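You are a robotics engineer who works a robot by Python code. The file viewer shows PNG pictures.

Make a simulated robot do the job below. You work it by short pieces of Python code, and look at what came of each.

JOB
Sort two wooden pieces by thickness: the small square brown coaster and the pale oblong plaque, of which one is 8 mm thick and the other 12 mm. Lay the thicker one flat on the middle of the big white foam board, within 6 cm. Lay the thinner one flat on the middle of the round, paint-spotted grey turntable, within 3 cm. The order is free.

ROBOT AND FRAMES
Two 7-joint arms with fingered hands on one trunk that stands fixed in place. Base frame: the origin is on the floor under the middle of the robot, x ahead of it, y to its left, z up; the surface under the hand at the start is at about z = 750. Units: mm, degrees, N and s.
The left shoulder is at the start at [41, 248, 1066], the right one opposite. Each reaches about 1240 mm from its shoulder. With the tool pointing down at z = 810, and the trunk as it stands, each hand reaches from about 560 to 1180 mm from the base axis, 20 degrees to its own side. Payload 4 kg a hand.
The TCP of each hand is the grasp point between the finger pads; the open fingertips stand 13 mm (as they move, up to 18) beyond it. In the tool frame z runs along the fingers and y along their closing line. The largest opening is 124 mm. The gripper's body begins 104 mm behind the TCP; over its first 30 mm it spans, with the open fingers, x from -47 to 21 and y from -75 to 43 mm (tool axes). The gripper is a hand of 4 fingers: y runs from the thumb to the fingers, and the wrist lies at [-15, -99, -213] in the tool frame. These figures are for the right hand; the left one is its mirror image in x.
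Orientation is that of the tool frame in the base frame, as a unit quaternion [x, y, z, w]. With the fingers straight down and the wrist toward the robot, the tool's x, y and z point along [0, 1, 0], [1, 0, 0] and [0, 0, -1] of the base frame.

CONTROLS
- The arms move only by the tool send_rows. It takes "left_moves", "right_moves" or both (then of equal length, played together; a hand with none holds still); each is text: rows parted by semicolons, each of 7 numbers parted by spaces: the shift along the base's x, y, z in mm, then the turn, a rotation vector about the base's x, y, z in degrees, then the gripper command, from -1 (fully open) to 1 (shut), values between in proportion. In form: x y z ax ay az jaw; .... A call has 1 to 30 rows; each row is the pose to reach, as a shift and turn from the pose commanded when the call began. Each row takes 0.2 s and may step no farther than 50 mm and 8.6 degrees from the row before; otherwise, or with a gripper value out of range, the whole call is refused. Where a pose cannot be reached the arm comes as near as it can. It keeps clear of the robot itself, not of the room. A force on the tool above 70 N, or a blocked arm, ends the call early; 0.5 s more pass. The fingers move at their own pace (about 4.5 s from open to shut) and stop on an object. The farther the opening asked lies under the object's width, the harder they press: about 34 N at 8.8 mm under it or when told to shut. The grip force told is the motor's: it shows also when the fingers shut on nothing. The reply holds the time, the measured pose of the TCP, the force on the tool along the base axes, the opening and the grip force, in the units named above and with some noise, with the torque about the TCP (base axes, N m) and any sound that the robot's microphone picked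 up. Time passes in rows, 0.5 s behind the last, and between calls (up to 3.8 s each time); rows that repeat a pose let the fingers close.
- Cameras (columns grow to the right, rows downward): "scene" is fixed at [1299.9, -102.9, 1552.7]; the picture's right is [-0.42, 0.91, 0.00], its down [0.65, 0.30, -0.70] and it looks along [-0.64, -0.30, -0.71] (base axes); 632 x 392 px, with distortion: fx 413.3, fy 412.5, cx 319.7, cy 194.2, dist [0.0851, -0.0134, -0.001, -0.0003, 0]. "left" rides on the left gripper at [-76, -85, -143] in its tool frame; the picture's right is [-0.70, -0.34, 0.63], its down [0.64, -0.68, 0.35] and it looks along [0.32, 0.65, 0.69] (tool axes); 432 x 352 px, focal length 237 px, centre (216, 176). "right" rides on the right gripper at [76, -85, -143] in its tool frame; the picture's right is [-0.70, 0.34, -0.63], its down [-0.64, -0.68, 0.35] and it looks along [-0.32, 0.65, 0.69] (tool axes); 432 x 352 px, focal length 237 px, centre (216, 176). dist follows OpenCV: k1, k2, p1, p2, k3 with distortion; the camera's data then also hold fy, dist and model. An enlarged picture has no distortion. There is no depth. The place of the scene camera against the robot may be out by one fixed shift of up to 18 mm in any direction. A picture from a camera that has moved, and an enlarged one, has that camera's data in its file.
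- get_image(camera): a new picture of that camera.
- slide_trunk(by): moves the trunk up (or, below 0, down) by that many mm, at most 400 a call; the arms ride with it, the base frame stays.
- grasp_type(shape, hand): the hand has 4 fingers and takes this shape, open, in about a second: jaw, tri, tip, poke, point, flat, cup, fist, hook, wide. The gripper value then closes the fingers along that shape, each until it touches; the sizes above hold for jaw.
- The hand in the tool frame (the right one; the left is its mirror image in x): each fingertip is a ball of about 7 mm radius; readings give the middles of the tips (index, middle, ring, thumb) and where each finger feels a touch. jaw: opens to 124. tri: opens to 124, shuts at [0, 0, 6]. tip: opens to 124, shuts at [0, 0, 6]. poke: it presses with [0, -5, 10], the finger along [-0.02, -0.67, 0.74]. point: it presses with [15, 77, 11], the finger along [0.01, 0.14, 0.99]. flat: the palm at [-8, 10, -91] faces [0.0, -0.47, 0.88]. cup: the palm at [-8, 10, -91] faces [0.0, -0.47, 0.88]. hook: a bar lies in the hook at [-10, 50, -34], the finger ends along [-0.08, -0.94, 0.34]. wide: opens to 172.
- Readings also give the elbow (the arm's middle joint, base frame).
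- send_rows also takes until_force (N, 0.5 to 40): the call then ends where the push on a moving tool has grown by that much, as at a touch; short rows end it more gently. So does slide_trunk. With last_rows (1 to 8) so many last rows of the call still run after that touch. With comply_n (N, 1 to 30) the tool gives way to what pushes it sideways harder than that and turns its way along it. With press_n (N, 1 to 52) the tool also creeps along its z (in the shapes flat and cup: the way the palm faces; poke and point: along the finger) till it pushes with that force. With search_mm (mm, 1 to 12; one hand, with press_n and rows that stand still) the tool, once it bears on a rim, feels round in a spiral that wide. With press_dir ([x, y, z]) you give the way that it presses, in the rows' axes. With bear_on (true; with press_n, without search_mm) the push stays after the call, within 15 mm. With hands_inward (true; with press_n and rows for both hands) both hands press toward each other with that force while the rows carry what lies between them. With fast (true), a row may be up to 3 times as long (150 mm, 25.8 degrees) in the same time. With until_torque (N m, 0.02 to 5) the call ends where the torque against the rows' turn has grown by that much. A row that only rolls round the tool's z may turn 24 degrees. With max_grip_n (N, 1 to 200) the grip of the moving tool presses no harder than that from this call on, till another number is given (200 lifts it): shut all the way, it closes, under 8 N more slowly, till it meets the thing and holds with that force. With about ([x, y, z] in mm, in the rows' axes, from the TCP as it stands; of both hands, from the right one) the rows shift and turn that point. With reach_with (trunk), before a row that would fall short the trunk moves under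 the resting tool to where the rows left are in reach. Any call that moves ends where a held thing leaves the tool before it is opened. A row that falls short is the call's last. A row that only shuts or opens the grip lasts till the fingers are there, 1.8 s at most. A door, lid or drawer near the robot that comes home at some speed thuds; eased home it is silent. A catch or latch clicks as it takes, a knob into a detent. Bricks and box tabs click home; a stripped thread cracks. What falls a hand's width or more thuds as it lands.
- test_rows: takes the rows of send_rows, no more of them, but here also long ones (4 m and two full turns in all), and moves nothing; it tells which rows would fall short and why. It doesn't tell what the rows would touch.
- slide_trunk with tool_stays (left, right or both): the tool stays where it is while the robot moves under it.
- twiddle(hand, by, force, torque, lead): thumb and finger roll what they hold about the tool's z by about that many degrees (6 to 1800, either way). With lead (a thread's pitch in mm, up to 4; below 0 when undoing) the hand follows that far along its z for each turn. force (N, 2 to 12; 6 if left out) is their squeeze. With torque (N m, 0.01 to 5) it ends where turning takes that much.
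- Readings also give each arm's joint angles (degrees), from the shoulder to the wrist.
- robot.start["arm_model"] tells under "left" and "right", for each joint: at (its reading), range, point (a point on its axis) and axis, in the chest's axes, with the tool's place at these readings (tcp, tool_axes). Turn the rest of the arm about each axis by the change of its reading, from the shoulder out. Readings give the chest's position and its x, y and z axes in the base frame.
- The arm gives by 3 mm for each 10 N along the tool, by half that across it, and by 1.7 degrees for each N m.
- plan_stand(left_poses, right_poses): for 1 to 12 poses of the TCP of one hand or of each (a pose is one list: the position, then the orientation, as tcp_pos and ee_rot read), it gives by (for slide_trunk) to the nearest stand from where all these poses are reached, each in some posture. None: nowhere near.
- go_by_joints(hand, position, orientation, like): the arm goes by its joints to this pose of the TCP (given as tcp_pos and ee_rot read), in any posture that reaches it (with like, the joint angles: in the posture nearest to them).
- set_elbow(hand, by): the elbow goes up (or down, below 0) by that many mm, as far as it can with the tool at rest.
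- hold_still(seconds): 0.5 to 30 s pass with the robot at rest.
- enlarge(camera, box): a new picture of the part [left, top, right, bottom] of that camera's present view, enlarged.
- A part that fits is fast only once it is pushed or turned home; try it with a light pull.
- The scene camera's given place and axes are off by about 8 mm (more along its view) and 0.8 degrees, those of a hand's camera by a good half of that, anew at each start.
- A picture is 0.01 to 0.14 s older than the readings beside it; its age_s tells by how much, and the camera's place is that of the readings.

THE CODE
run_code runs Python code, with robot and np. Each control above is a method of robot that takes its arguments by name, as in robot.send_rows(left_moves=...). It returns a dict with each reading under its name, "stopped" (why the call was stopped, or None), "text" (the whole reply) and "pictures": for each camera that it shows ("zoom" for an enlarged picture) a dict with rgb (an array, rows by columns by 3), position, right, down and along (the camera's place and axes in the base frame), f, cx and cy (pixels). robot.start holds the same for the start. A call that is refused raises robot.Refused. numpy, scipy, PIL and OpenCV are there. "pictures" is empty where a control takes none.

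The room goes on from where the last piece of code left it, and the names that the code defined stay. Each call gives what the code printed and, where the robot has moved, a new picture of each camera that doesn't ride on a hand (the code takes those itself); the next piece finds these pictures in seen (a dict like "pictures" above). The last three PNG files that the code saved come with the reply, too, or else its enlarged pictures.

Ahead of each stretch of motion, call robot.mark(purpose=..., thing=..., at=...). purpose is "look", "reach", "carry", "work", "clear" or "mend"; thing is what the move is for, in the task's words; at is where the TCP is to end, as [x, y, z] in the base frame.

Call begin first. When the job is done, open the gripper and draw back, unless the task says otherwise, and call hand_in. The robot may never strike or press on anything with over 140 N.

Request:
begin()

```text
The code runs in /workdir/runs/start0.
t: 0.0
left_tcp_pos: [879.1, -116.4, 918.5]
left_ee_rot: [0.707, 0.707, 0.0, -0.001]
left_contact_force: [0.0, -0.7, 0.6]
left_wrist_torque: [0.0, 0.0, 0.0]
left_finger_gap: 123.4
left_grasp_force: 0.0
left_shape: jaw
left_fingertips: [[-7.6, 68.6, 5.0], [9.5, 69.4, 5.3], [25.7, 70.3, 0.2], [0.5, -68.8, 0.8]]
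left_joint angles: [87.3, 9.3, -64.9, 79.7, 40.8, -92.1, 58.5]
left_elbow: [552.6, 301.8, 980.5]
right_tcp_pos: [604.4, -635.7, 968.2]
right_ee_rot: [0.708, 0.707, 0.0, -0.002]
right_contact_force: [-0.3, -0.2, -0.5]
right_wrist_torque: [-0.01, 0.01, -0.01]
right_finger_gap: 123.6
right_grasp_force: 0.1
right_shape: jaw
right_fingertips: [[7.8, 69.1, 5.4], [-8.8, 68.6, 5.6], [-26.3, 69.9, 0.3], [-0.6, -69.3, 1.1]]
right_joint angles: [30.1, 103.5, -17.2, 112.1, 90.4, -54.7, 21.7]
right_elbow: [34.0, -755.7, 1180.7]
trunk travel left (down, up): [-229.0, 249.0]
chest position: [5.6, -5.0, 1071.1]
chest axes: [[0.9882, 0.0007, -0.153], [0.0, 1.0, 0.0044], [0.153, -0.0044, 0.9882]]
at 0 s; pictures: scene
```

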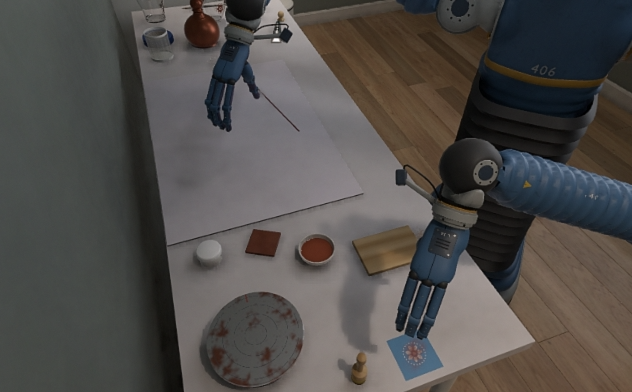

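```python
from PIL import Image
import cv2
print(robot.start.keys())
print(robot.start['pictures'].keys())
for k,v in robot.start['pictures']['scene'].items():
    if k!='rgb': print(k,v)
print(robot.start['arm_model'])
def save(p,name,s=1):
    im=Image.fromarray(np.asarray(p['rgb']).astype(np.uint8))
    if s!=1: im=im.resize((im.width*s,im.height*s),Image.LANCZOS)
    im.save(name)
sc=robot.get_image(camera='scene')['pictures']['scene']
save(sc,'sc.png',2)
l=robot.get_image(camera='left')['pictures']['left']
save(l,'l.png',2)
r=robot.get_image(camera='right')['pictures']['right']
save(r,'r.png',2)
for p in (l,r):
    print({k:v for k,v in p.items() if k!='rgb'})
```

```text
dict_keys(['stopped', 'text', 't', 'left_tcp_pos', 'left_ee_rot', 'left_contact_force', 'left_wrist_torque', 'left_finger_gap', 'left_grasp_force', 'left_shape', 'left_fingertips', 'left_joint angles', 'left_elbow', 'right_tcp_pos', 'right_ee_rot', 'right_contact_force', 'right_wrist_torque', 'right_finger_gap', 'right_grasp_force', 'right_shape', 'right_fingertips', 'right_joint angles', 'right_elbow', 'trunk travel left (down, up)', 'chest position', 'chest axes', 'pictures', 'arm_model'])
dict_keys(['scene', 'right', 'left'])
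position [1299.9 -102.9 1552.7]
right [-0.4215  0.9068  0.    ]
down [ 0.6457  0.3001 -0.7021]
along [-0.6367 -0.2959 -0.7121]
f 413.3
cx 319.7
cy 194.2
fy 412.5
dist [ 0.0851 -0.0134 -0.001  -0.0003  0.    ]
model radial
age_s 0.049
{'left': {'at': [87.28, 9.26, -64.86, 79.74, 40.77, -92.08, 58.46], 'range': [[-66.0, 170.0], [-23.0, 147.0], [-147.0, 147.0], [2.0, 144.0], [-164.0, 164.0], [-115.0, 115.0], [-172.0, 172.0]], 'point': [[34.6, 167.5, 0.7], [34.7, 252.8, 0.3], [188.5, 277.8, -6.3], [553.5, 303.4, -6.5], [639.5, 184.6, 51.9], [749.2, -92.5, 185.0], [788.8, -92.8, 146.9]], 'axis': [[-0.0007, -1.0, 0.0044], [0.0426, 0.0044, 0.9991], [-0.9862, -0.1601, 0.0427], [0.0295, -0.4234, -0.9055], [-0.336, 0.8489, -0.4079], [-0.5923, -0.5272, -0.6093], [-0.7196, 0.0061, 0.6944]], 'slides': [False, False, False, False, False, False, False], 'tcp': [880.4, -109.1, -9.9], 'tool_axes': [[0.0011, 1.0, -0.0076], [0.9876, 0.0001, 0.1568], [0.1568, -0.0077, -0.9876]]}, 'right': {'at': [30.07, 103.52, -17.17, 112.07, 90.39, -54.66, 21.7], 'range': [[-66.0, 170.0], [-23.0, 147.0], [-147.0, 147.0], [2.0, 144.0], [-164.0, 164.0], [-115.0, 115.0], [-172.0, 172.0]], 'point': [[34.4, -158.0, 2.1], [34.4, -243.3, 2.5], [15.8, -394.8, 34.6], [8.0, -750.9, 118.2], [162.2, -738.5, 150.1], [470.0, -640.1, 196.0], [509.5, -640.5, 157.8]], 'axis': [[-0.0007, -1.0, 0.0044], [-0.8629, -0.0016, -0.5053], [-0.1188, -0.9713, 0.206], [-0.2145, 0.2277, 0.9498], [0.9431, 0.3013, 0.1408], [0.2556, -0.9275, 0.2729], [0.7191, -0.0063, -0.6949]], 'slides': [False, False, False, False, False, False, False], 'tcp': [601.1, -626.8, 0.8], 'tool_axes': [[0.0014, 1.0, -0.0076], [0.9877, -0.0002, 0.1561], [0.1561, -0.0077, -0.9877]]}}
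{'position': array([ 794.3, -193. , 1061.5]), 'right': array([-0.3377, -0.6952, -0.6346]), 'down': array([-0.6818,  0.6455, -0.3443]), 'along': array([ 0.649 ,  0.3165, -0.6919]), 'f': 236.7, 'cx': 216.0, 'cy': 176.0, 'age_s': 0.022}
{'position': array([ 520.2, -559.3, 1112.7]), 'right': array([ 0.3377, -0.6963,  0.6334]), 'down': array([-0.6822, -0.6447, -0.3449]), 'along': array([ 0.6484, -0.3156, -0.6927]), 'f': 236.7, 'cx': 216.0, 'cy': 176.0, 'age_s': 0.014}
at 0 s; pictures: sc.png, l.png, r.png
```

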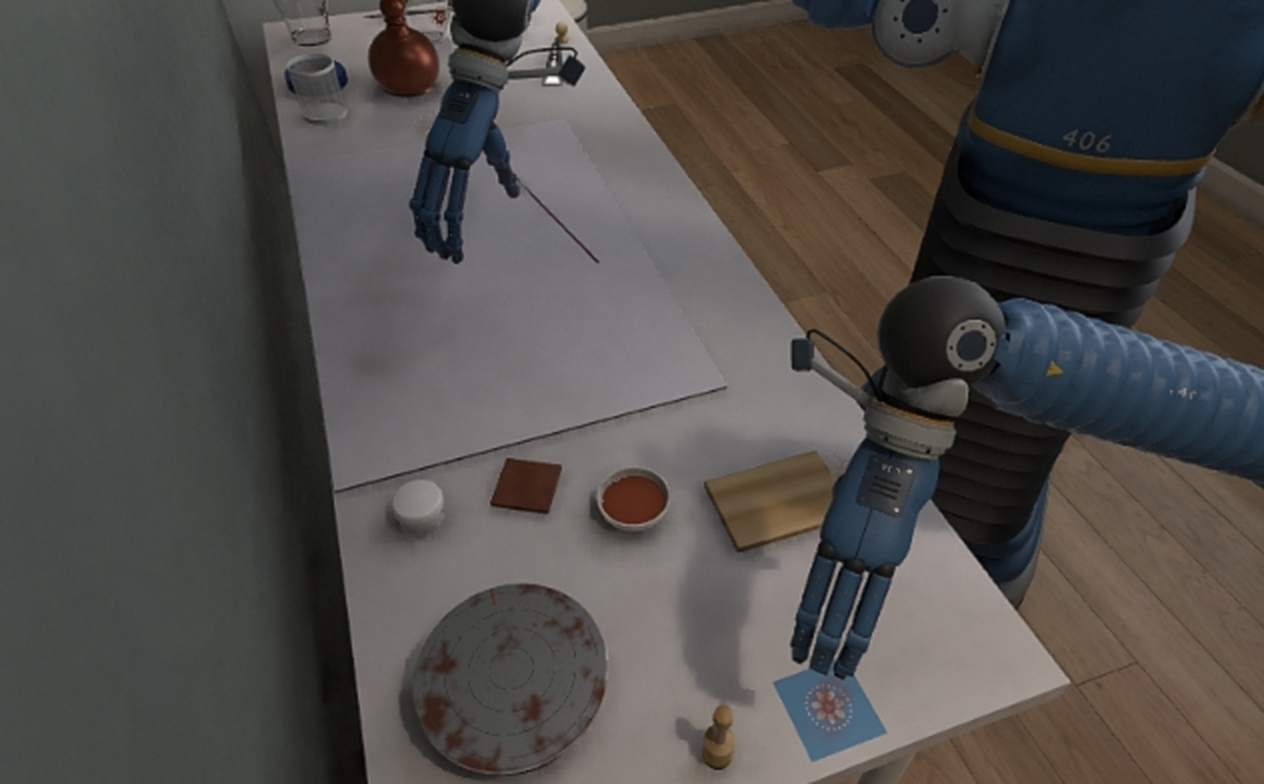

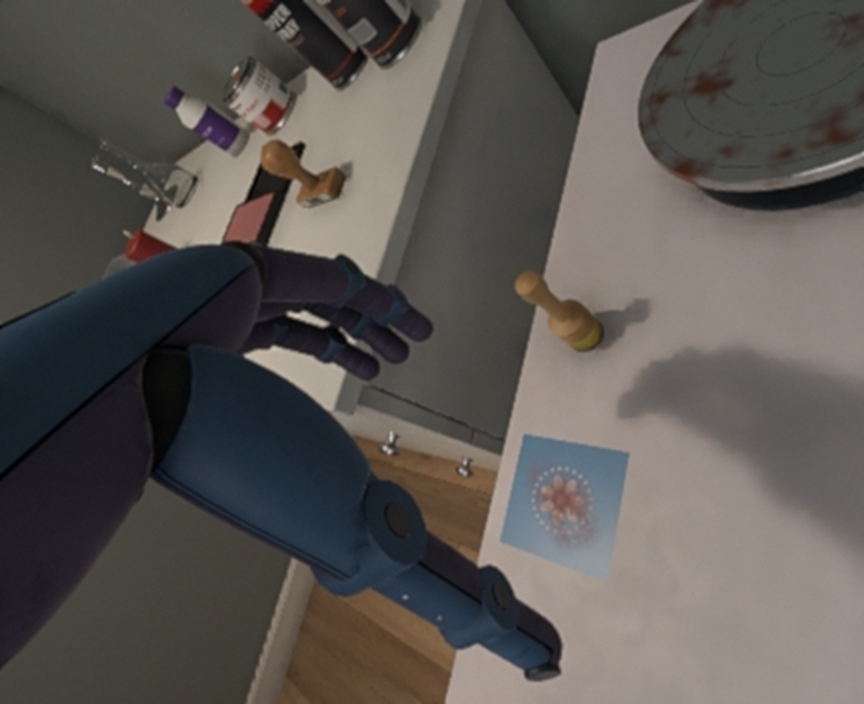

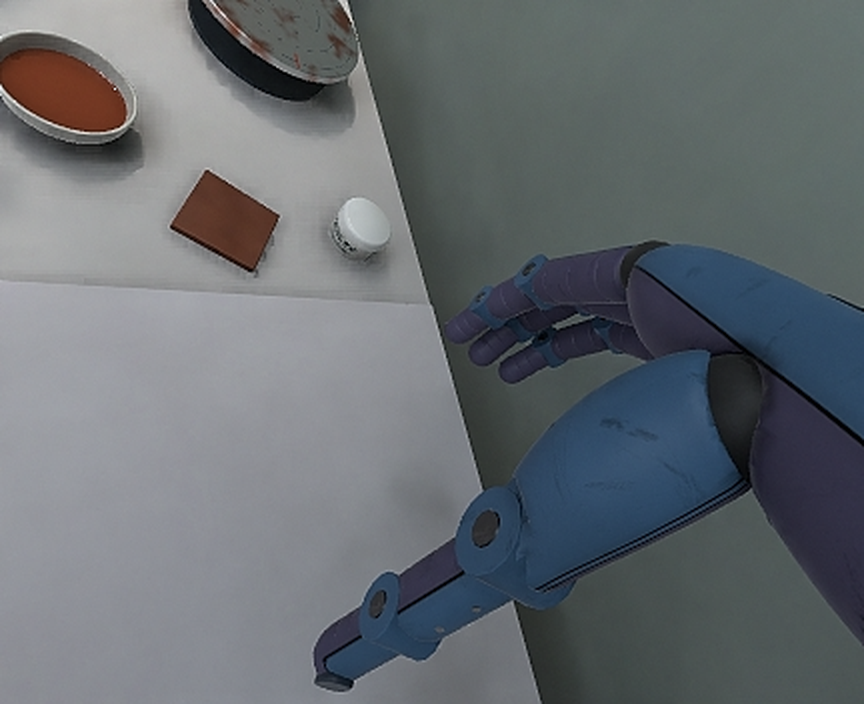

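```python
def ray(p,u,v):
    fy=p.get('fy',p['f'])
    if 'dist' in p and p['dist'] is not None:
        K=np.array([[p['f'],0,p['cx']],[0,fy,p['cy']],[0,0,1.]])
        x,y=cv2.undistortPoints(np.array([[[u,v]]],float),K,np.array(p['dist'],float))[0,0]
    else:
        x=(u-p['cx'])/p['f']; y=(v-p['cy'])/fy
    d=np.array(p['right'])*x+np.array(p['down'])*y+np.array(p['along'])
    return np.array(p['position'],float),d/np.linalg.norm(d)
def atz(p,u,v,z):
    o,d=ray(p,u,v); return o+d*(z-o[2])/d[2]
def proj(p,P):
    q=np.array(P,float)-np.array(p['position'])
    x=q@np.array(p['right']);y=q@np.array(p['down']);z=q@np.array(p['along'])
    x/=z;y/=z
    if 'dist' in p and p['dist'] is not None:
        k1,k2,p1,p2,k3=p['dist'];r2=x*x+y*y
        g=1+k1*r2+k2*r2*r2+k3*r2**3
        x,y=x*g+2*p1*x*y+p2*(r2+2*x*x),y*g+p1*(r2+2*y*y)+2*p2*x*y
    return np.array([p['cx']+p['f']*x,p['cy']+p.get('fy',p['f'])*y])
def tri(*obs):
    A=np.zeros((3,3));b=np.zeros(3);rs=[]
    for p,u,v in obs:
        o,d=ray(p,u,v);M=np.eye(3)-np.outer(d,d);A+=M;b+=M@o;rs.append((o,M))
    X=np.linalg.solve(A,b)
    return X,[np.linalg.norm(M@(X-o)) for o,M in rs]
def zoom(cam,box,name=None,s=1):
    p=robot.enlarge(camera=cam,box=list(box))['pictures']['zoom']
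    if name: save(p,name,s)
    return p
z1=zoom('scene',[235,220,295,265],'z1.png')
z2=zoom('scene',[345,215,445,285],'z2.png')
z3=zoom('right',[75,75,155,145],'z3.png')
for p in (z1,z2,z3): print(p['rgb'].shape,{k:v for k,v in p.items() if k!='rgb'})
for n,(u,v) in dict(coaster=(263,243),plaque=(388,250),turn=(255,340),bowl=(316,250),jar=(208,252),b1=(167,245),b2=(363,193),b3=(283,60),b4=(142,80),tc=(534,342),pawn=(359,377),sten=(415,355)).items():
    print(n,atz(sc,u,v,750).round(0))
```

```text
(389, 632, 3) {'position': array([1299.9, -102.9, 1552.7]), 'right': array([-0.4215,  0.9068,  0.    ]), 'down': array([ 0.6457,  0.3001, -0.7021]), 'along': array([-0.6367, -0.2959, -0.7121]), 'f': 3573.2, 'cx': 786.9, 'cy': -222.7, 'age_s': 0.049}
(389, 632, 3) {'position': array([1299.9, -102.9, 1552.7]), 'right': array([-0.4215,  0.9068,  0.    ]), 'down': array([ 0.6457,  0.3001, -0.7021]), 'along': array([-0.6367, -0.2959, -0.7121]), 'f': 2302.4, 'cx': -100.7, 'cy': -115.6, 'age_s': 0.049}
(352, 432, 3) {'position': array([ 520.2, -559.3, 1112.7]), 'right': array([ 0.3377, -0.6963,  0.6334]), 'down': array([-0.6822, -0.6447, -0.3449]), 'along': array([ 0.6484, -0.3156, -0.6927]), 'f': 1190.2, 'cx': 723.9, 'cy': 507.9, 'age_s': 0.014}
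coaster [ 792. -491.  750.]
plaque [ 684. -208.  750.]
turn [1010. -381.  750.]
bowl [ 757. -365.  750.]
jar [ 870. -596.  750.]
b1 [ 893. -697.  750.]
b2 [ 528. -331.  750.]
b3 [ -34. -883.  750.]
b4 [  325. -1270.   750.]
tc [776. 120. 750.]
pawn [ 989. -166.  750.]
sten [904. -82. 750.]
at 0 s; pictures: z1.png, z2.png, z3.png
```

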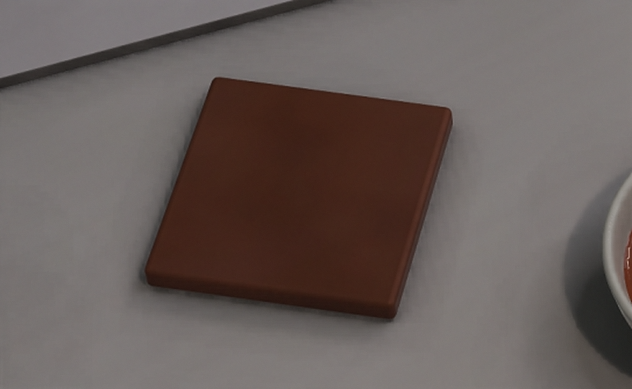

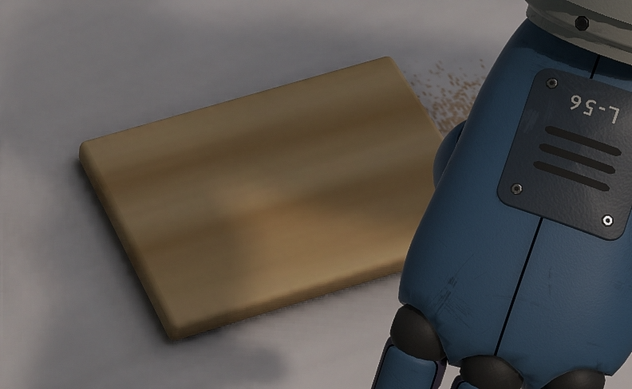

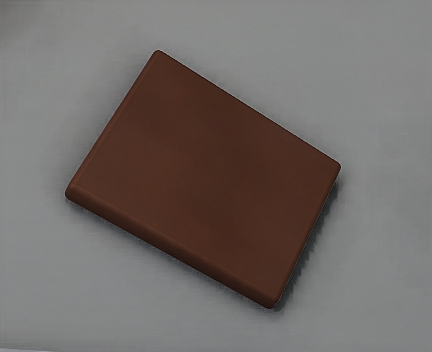

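```python
def bright(p,name,s=2,g=1.8):
    a=np.asarray(p['rgb']).astype(float)/255
    a=(a**(1/g)*255).clip(0,255).astype(np.uint8)
    im=Image.fromarray(a); im=im.resize((im.width*s,im.height*s),Image.BICUBIC); im.save(name)
bright(z1,'a.png'); bright(z2,'b.png'); bright(z3,'c.png',3)
```

```text
at 0 s; pictures: a.png, b.png, c.png
```

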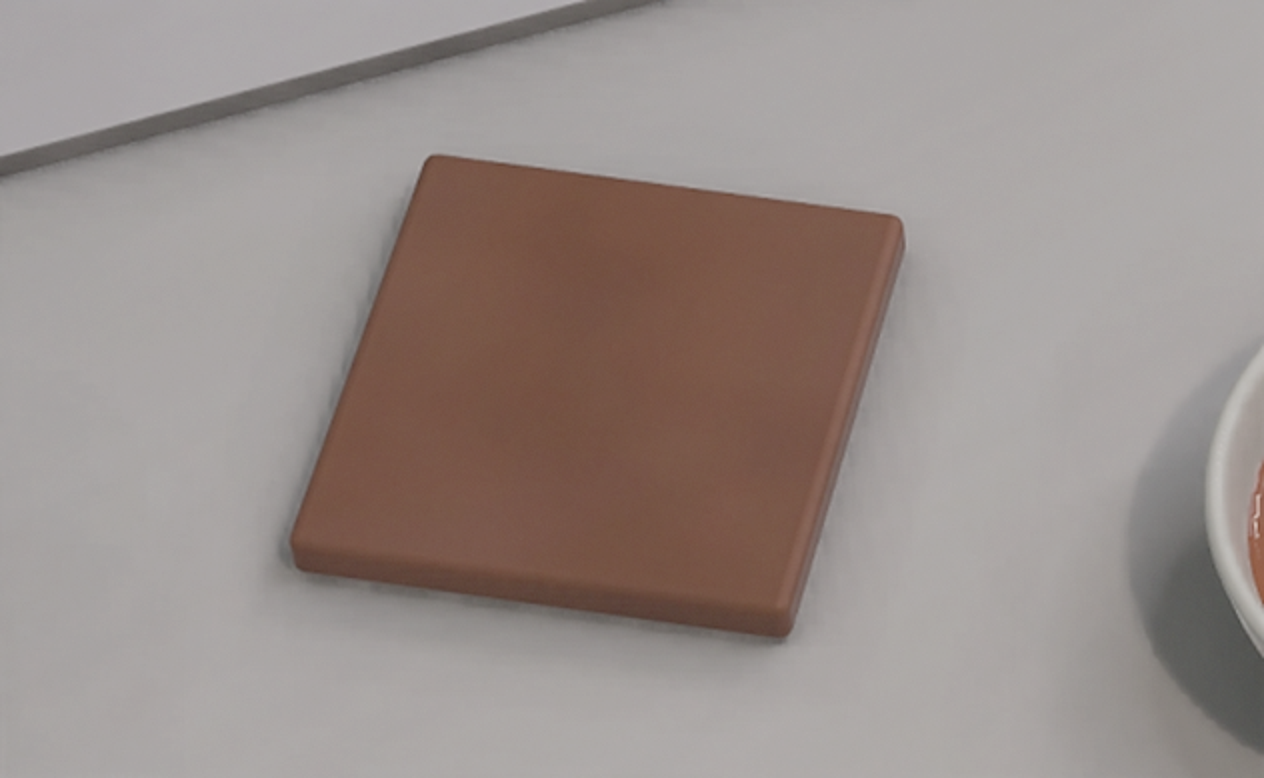

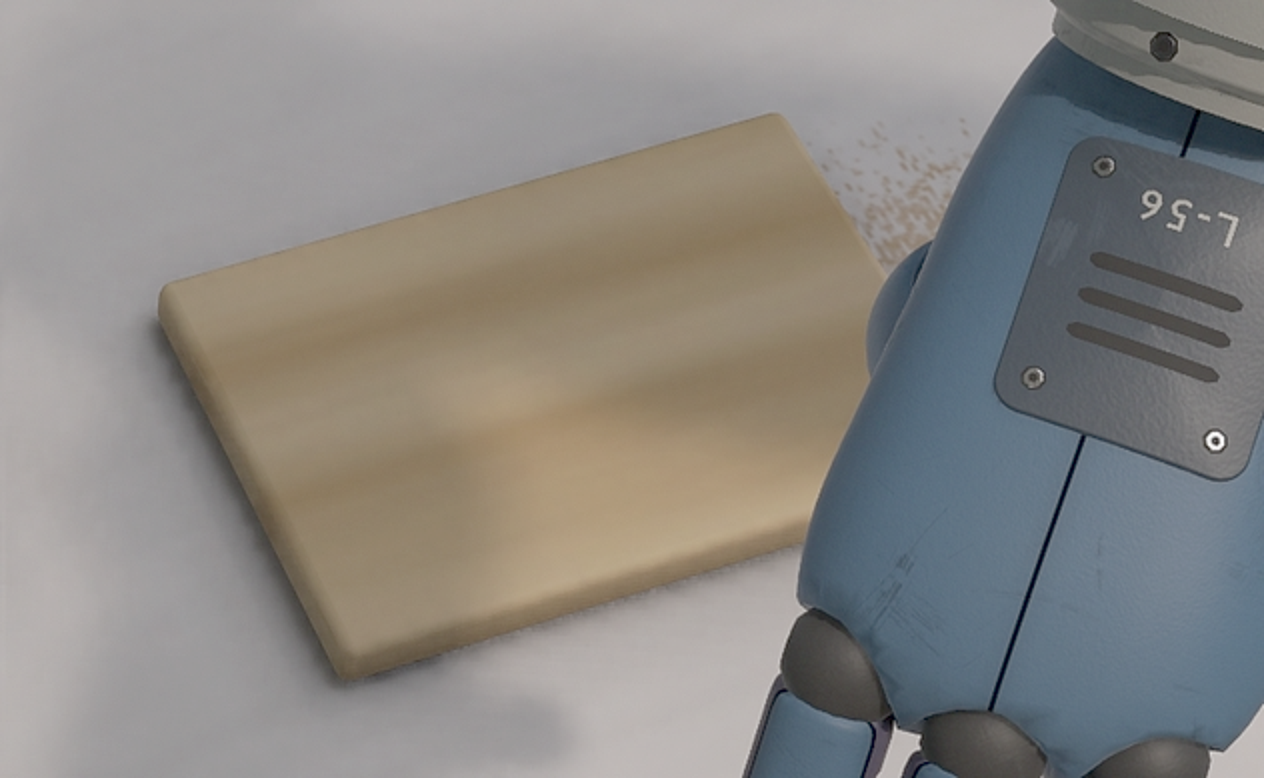

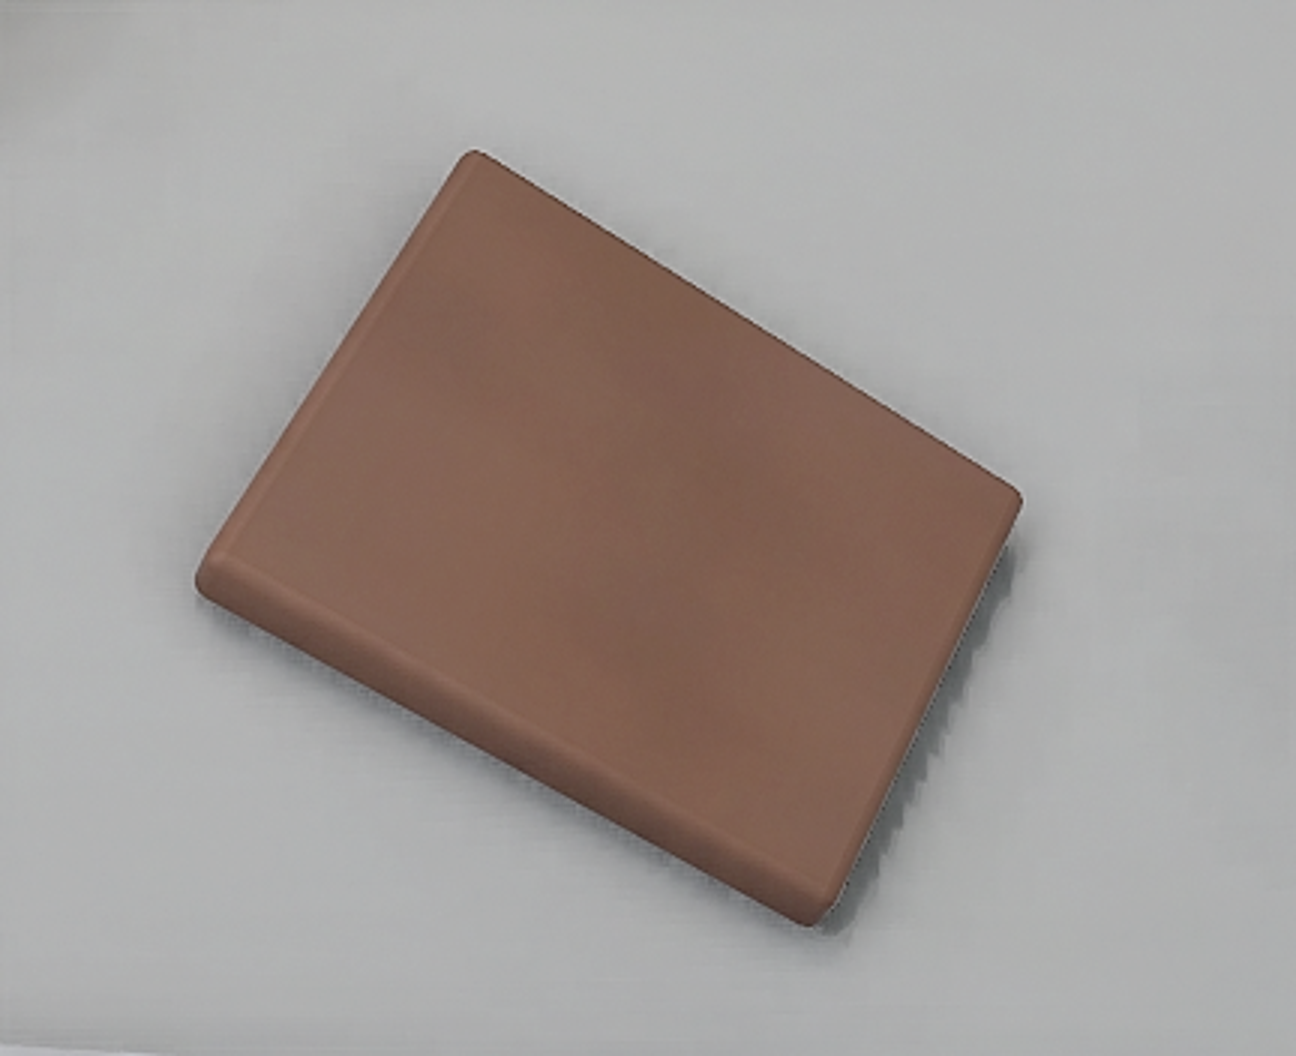

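```python
# coaster top corners
ca=[(428,152),(903,216),(789,607),(291,540)]
for u,v in ca: print('sc',atz(z1,u/2,v/2,758).round(1))
cb=[(209,550),(472,146),(1026,493),(836,893)]
for u,v in cb: print('r',atz(z3,u/3,v/3,758).round(1))
for a,b in zip(ca,cb): print(tri((z1,a[0]/2,a[1]/2),(z3,b[0]/3,b[1]/3)))
pa=[(160,284),(782,109),(345,652)]
for u,v in pa: print('pl',atz(z2,u/2,v/2,762).round(1))
P=atz(z1,789/2,607/2,758)
for t in (8,12): print(t,2*proj(z1,P-[0,0,t]))
P=atz(z2,345/2,652/2,762)
for t in (8,12): print(t,2*proj(z2,P-[0,0,t]))
P=atz(z3,836/3,893/3,758)
for t in (8,12): print(t,3*proj(z3,P-[0,0,t]))
z4=zoom('scene',[350,250,400,282]);bright(z4,'a.png')
z5=zoom('scene',[130,30,380,260]);bright(z5,'b.png',2,1.3)
z6=zoom('scene',[190,280,320,392]);bright(z6,'c.png',2,1.3)
```

```text
sc [ 768.8 -532.   758. ]
sc [ 750.3 -464.2  758. ]
sc [ 817.2 -445.2  758. ]
sc [ 836.2 -512.9  758. ]
r [ 763.3 -468.3  758. ]
r [ 829.5 -450.3  758. ]
r [ 848.4 -517.5  758. ]
r [ 782.6 -535.3  758. ]
(array([ 768.30288854, -496.27304678,  775.25577604]), [np.float64(28.633882069900316), np.float64(28.63388206990049)])
(array([ 785.002992  , -454.40779146,  802.32829048]), [np.float64(11.04907961954679), np.float64(11.049079619546706)])
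(array([ 826.66126087, -483.08476094,  760.2047196 ]), [np.float64(38.49912028066767), np.float64(38.49912028066776)])
(array([ 812.59494873, -533.05961703,  717.8050873 ]), [np.float64(0.5331035210806776), np.float64(0.5331035210807659)])
pl [ 702.3 -294.1  762. ]
pl [ 597.1 -185.8  762. ]
pl [ 774.3 -225.   762. ]
8 [793.92634301 642.09979934]
12 [796.18597109 659.36425246]
8 [341.82132241 674.28051307]
12 [340.17940163 685.26648579]
8 [809.71501659 925.2361845 ]
12 [797.0573008  941.04240855]
at 0 s; pictures: a.png, b.png, c.png
```

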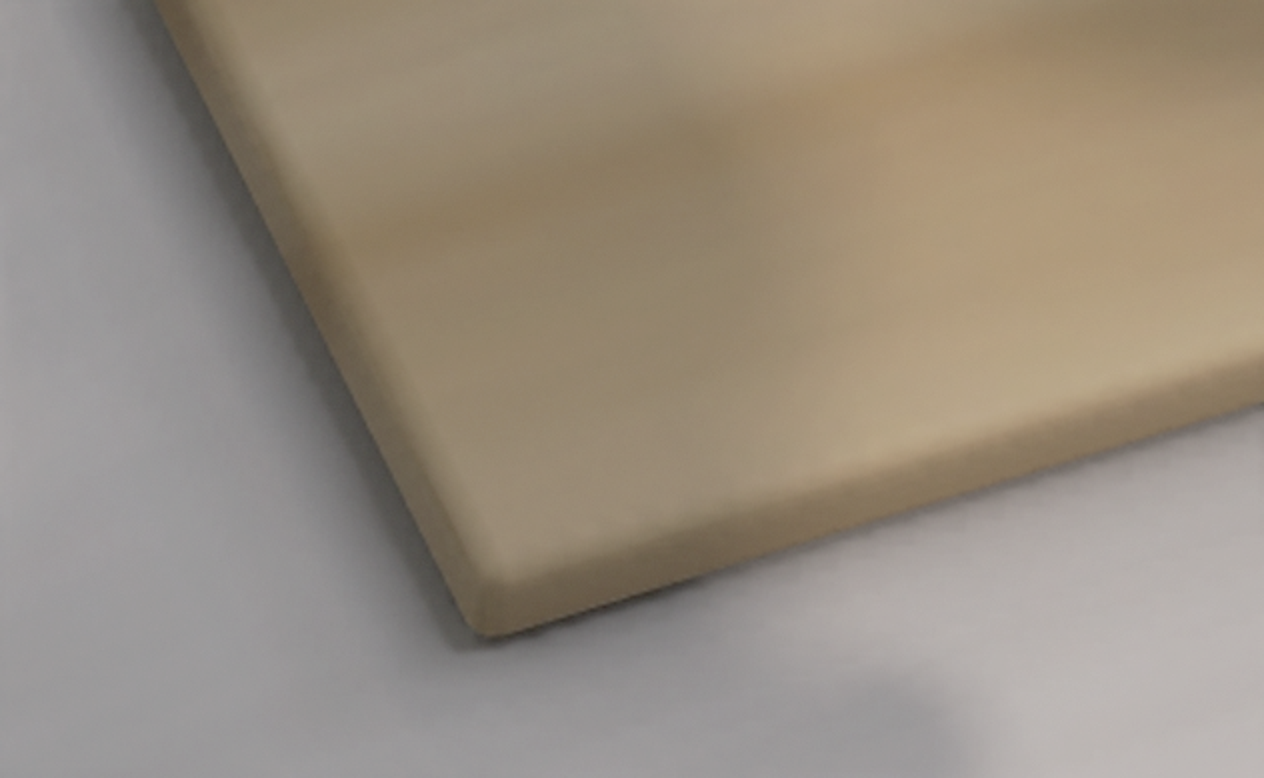

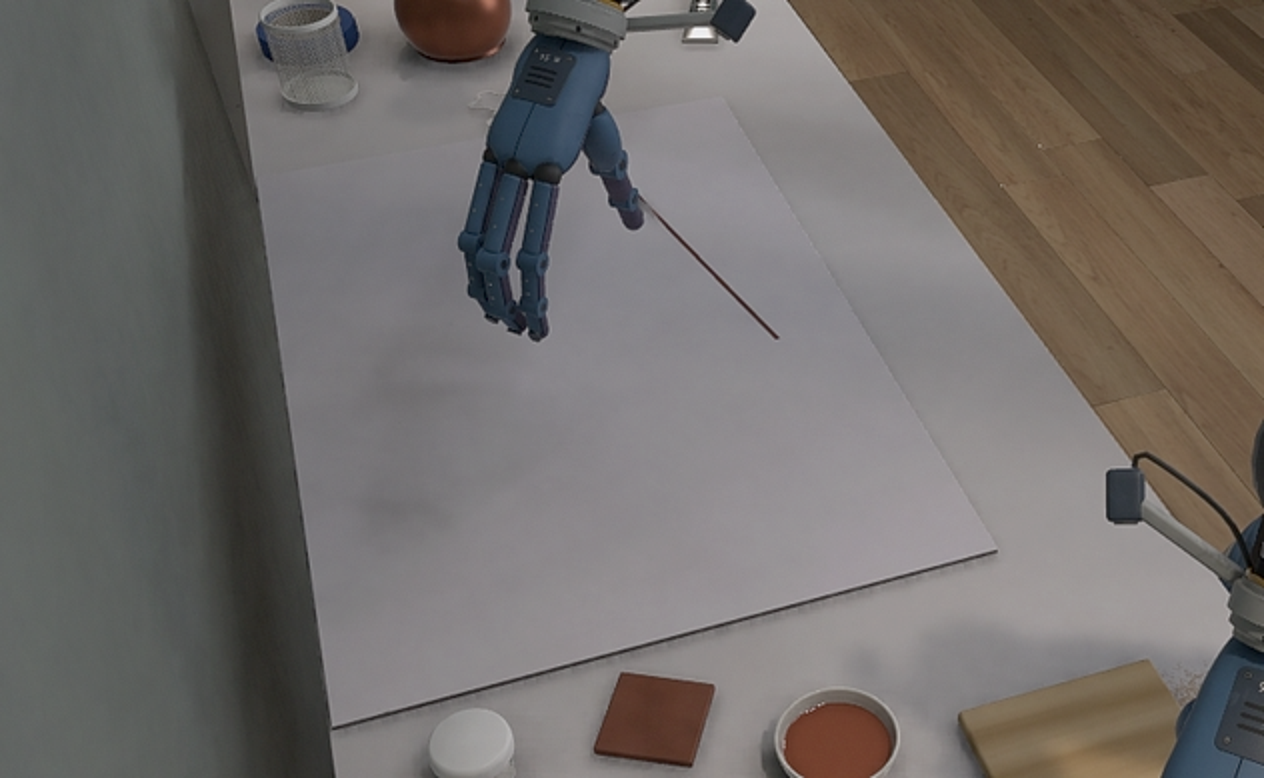

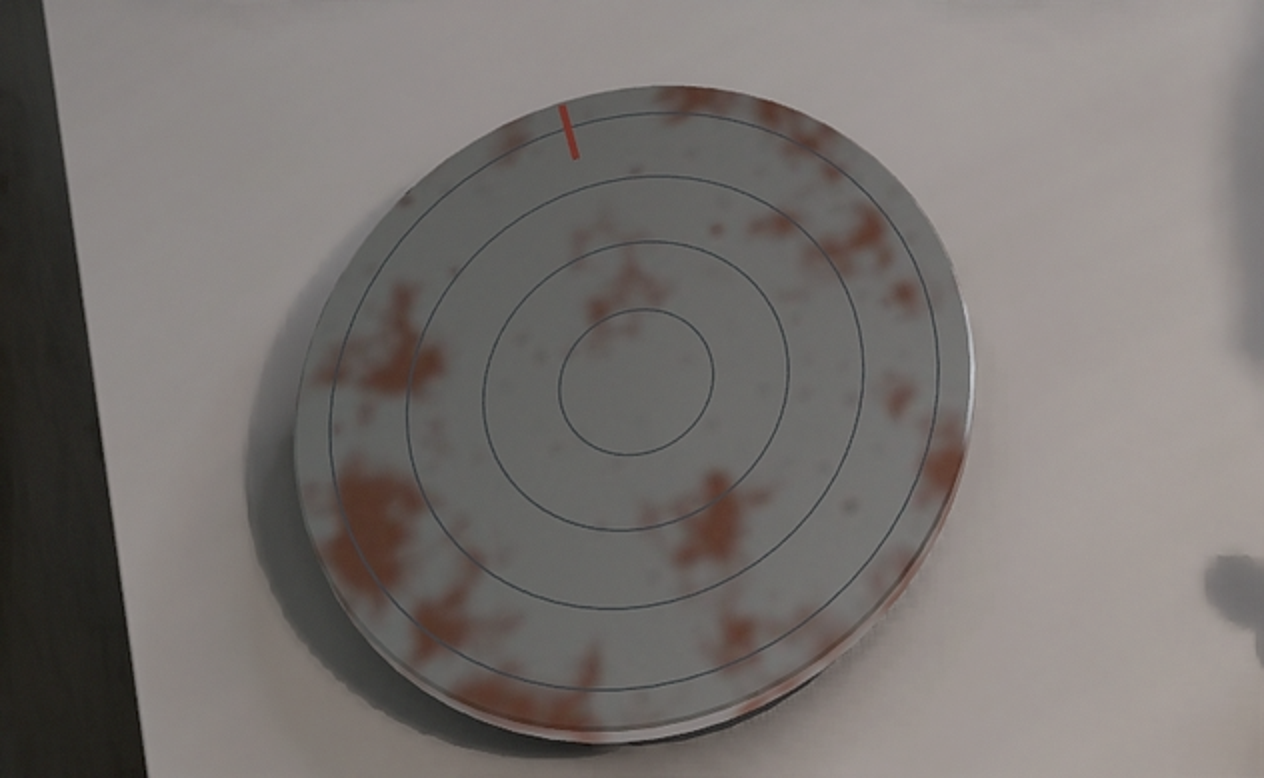

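```python
for a,b in zip(ca,[cb[3],cb[0],cb[1],cb[2]]): print(tri((z1,a[0]/2,a[1]/2),(z3,b[0]/3,b[1]/3)))
B=[atz(z5,u/2,v/2,755) for u,v in [(332,726),(997,549),(724,97),(257,175)]]
print(np.round(B),np.mean(B,0),[np.linalg.norm(B[i]-B[i-1]) for i in range(4)])
print('brush',atz(z5,778/2,338/2,758),atz(z5,640/2,198/2,758))
z7=zoom('left',[310,0,432,110]);bright(z7,'a.png',3,1.5)
z8=zoom('right',[85,0,195,70]);bright(z8,'b.png',3,1.5)
z9=zoom('scene',[200,70,310,145]);bright(z9,'c.png',2,1.5)
```

```text
(array([ 774.74900665, -532.1795113 ,  765.47495258]), [np.float64(4.136575363690284), np.float64(4.136575363690139)])
(array([ 756.53457878, -465.75004514,  764.21004078]), [np.float64(4.781975100318208), np.float64(4.7819751003180055)])
(array([ 822.23574727, -447.65631183,  763.21166813]), [np.float64(4.978435372670066), np.float64(4.978435372669942)])
(array([ 840.5398671 , -514.36390403,  763.7082706 ]), [np.float64(4.361501717282811), np.float64(4.361501717282652)])
[[  895.  -693.   755.]
 [  531.  -329.   755.]
 [  -30.  -879.   755.]
 [  335. -1253.   755.]] [ 432.96104121 -788.43400869  755.        ] [np.float64(792.1023257237262), np.float64(514.8369044634817), np.float64(786.0322326270078), np.float64(522.0052067501958)]
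brush [ 360.85967583 -610.44496723  758.        ] [ 205.02566534 -851.92798699  758.        ]
at 0 s; pictures: a.png, b.png, c.png
```

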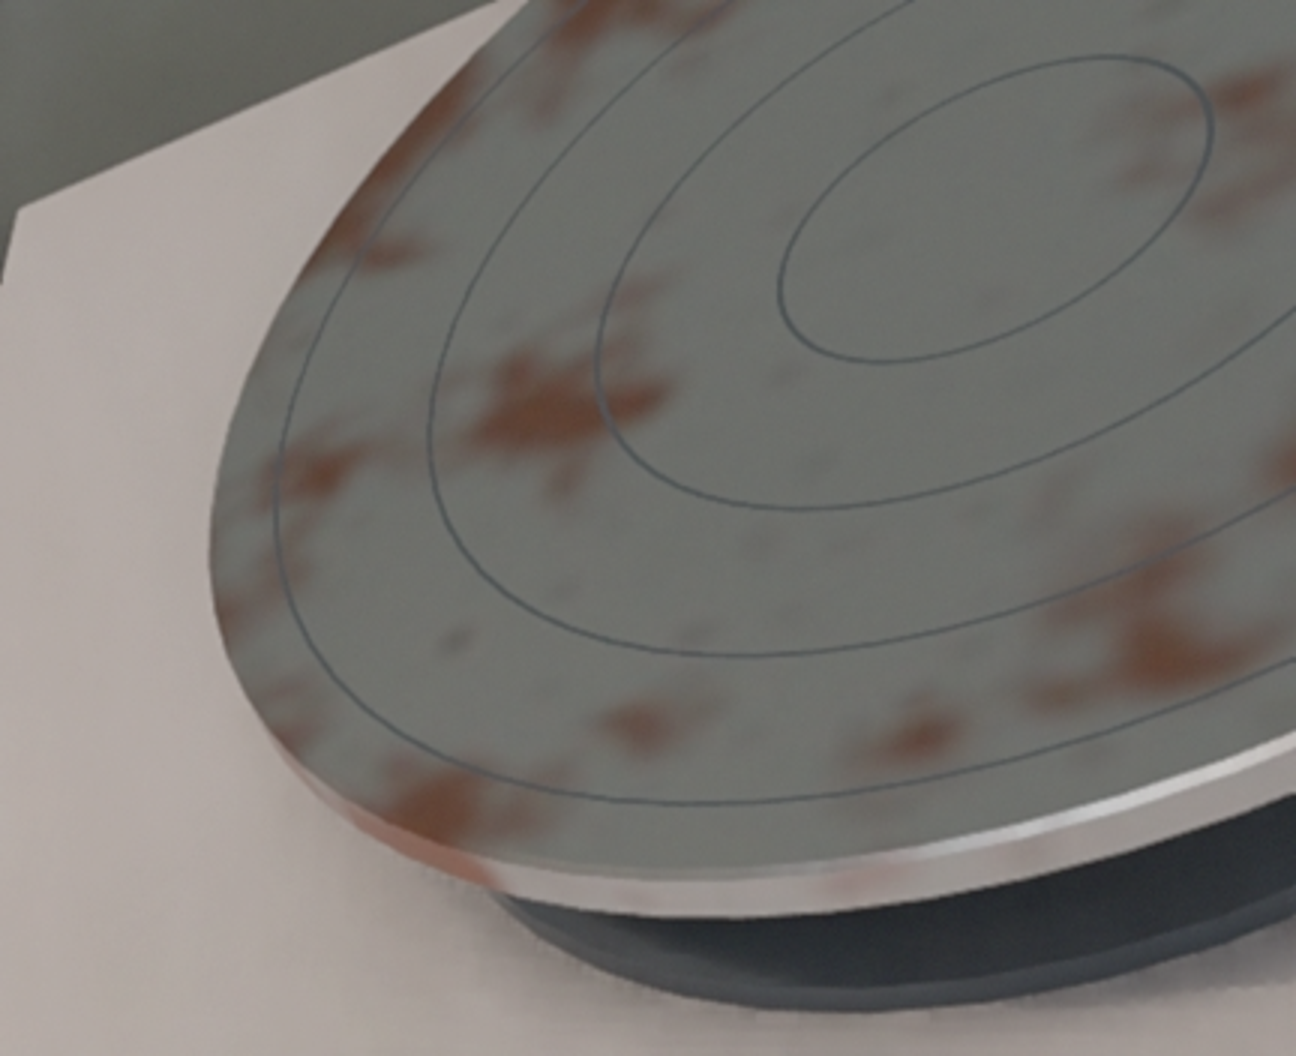

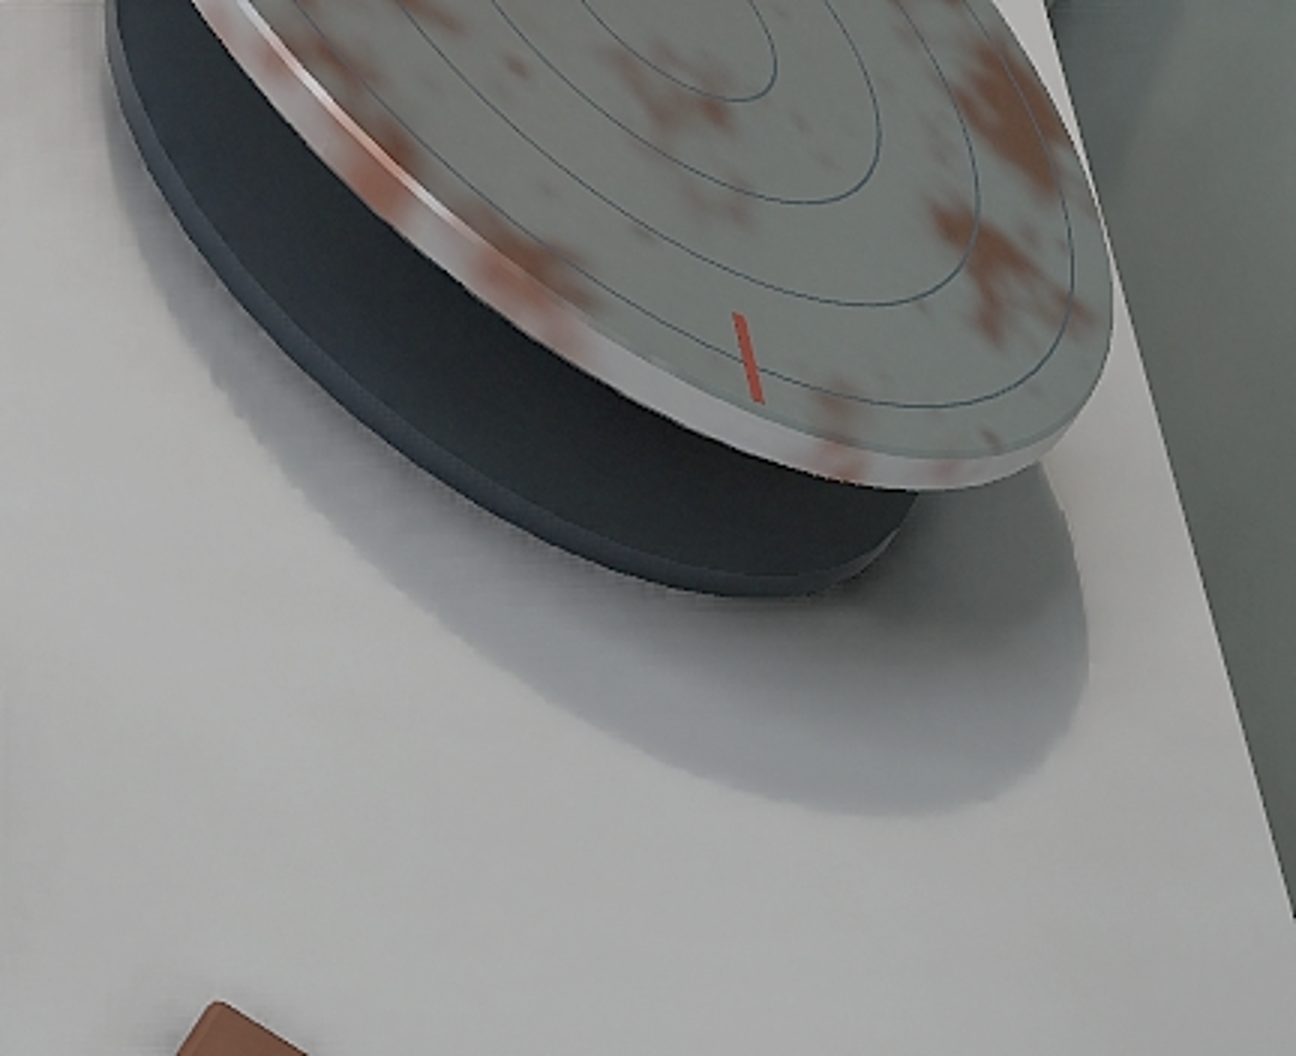

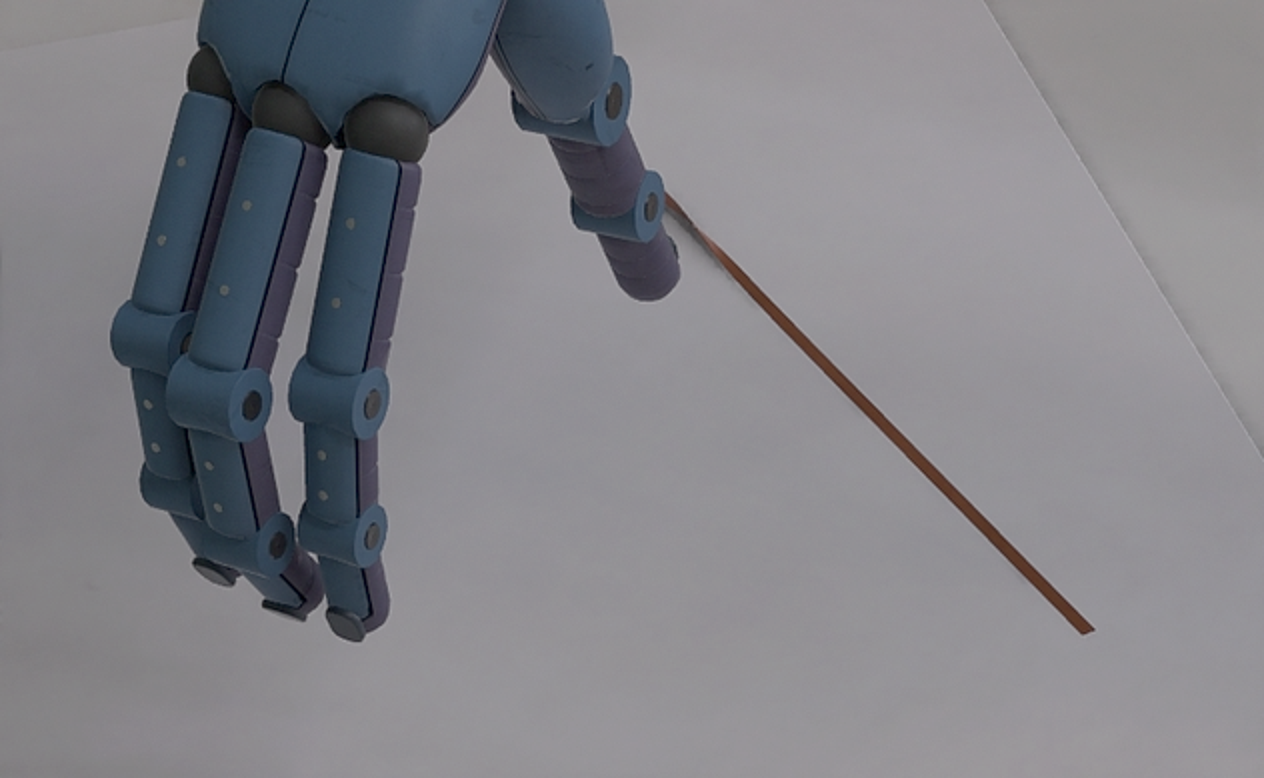

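```python
from scipy.spatial.transform import Rotation as Rot
S=robot.start
def tips(S,h):
    R=Rot.from_quat(S[h+'_ee_rot']); return np.array(S[h+'_tcp_pos'])+R.apply(np.array(S[h+'_fingertips']))
def over(p,name,pts,s=2,g=1.6,rad=7):
    a=np.asarray(p['rgb']).astype(float)/255
    a=(a**(1/g)*255).clip(0,255).astype(np.uint8)
    a=cv2.resize(a,None,fx=s,fy=s,interpolation=cv2.INTER_CUBIC)
    for P in pts:
        q=proj(p,P)*s; d=(np.array(P)-p['position'])@p['along']
        cv2.circle(a,(int(q[0]),int(q[1])),max(2,int(rad*p['f']*s/d)),(255,255,0),1)
    Image.fromarray(a).save(name)
z10=zoom('scene',[340,290,460,392]); over(z10,'a.png',tips(S,'left'))
z11=zoom('right',[140,130,290,352]); over(z11,'b.png',tips(S,'right'),3)
z12=zoom('left',[160,130,330,352]); over(z12,'c.png',tips(S,'left'),3)
print([ (2*proj(z9,P)).round() for P in tips(S,'right')])
print(tri((z6,636/2,381/2),(z7,1000/3,203/3)))
print(tri((z6,575/2,158/2),(z8,738/3,314/3)))
print(tri((z6,850/2,506/2),(z7,456/3,641/3)))
print(tri((z6,716/2,230/2),(z8,516/3,66/3)))
```

```text
[array([362., 634.]), array([302., 615.]), array([230., 580.]), array([646., 301.])]
(array([1018.39360431, -367.92451898,  801.70771543]), [np.float64(0.28303029499330856), np.float64(0.28303029499329785)])
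(array([ 971.88966549, -420.23822547,  807.749398  ]), [np.float64(4.434559512554176), np.float64(4.434559512554156)])
(array([1024.80141498, -298.86527678,  802.25397116]), [np.float64(0.1307241054135322), np.float64(0.13072410541357443)])
(array([ 974.71886358, -372.89760037,  807.26132953]), [np.float64(4.701338807341825), np.float64(4.701338807341803)])
at 0 s; pictures: a.png, b.png, c.png
```

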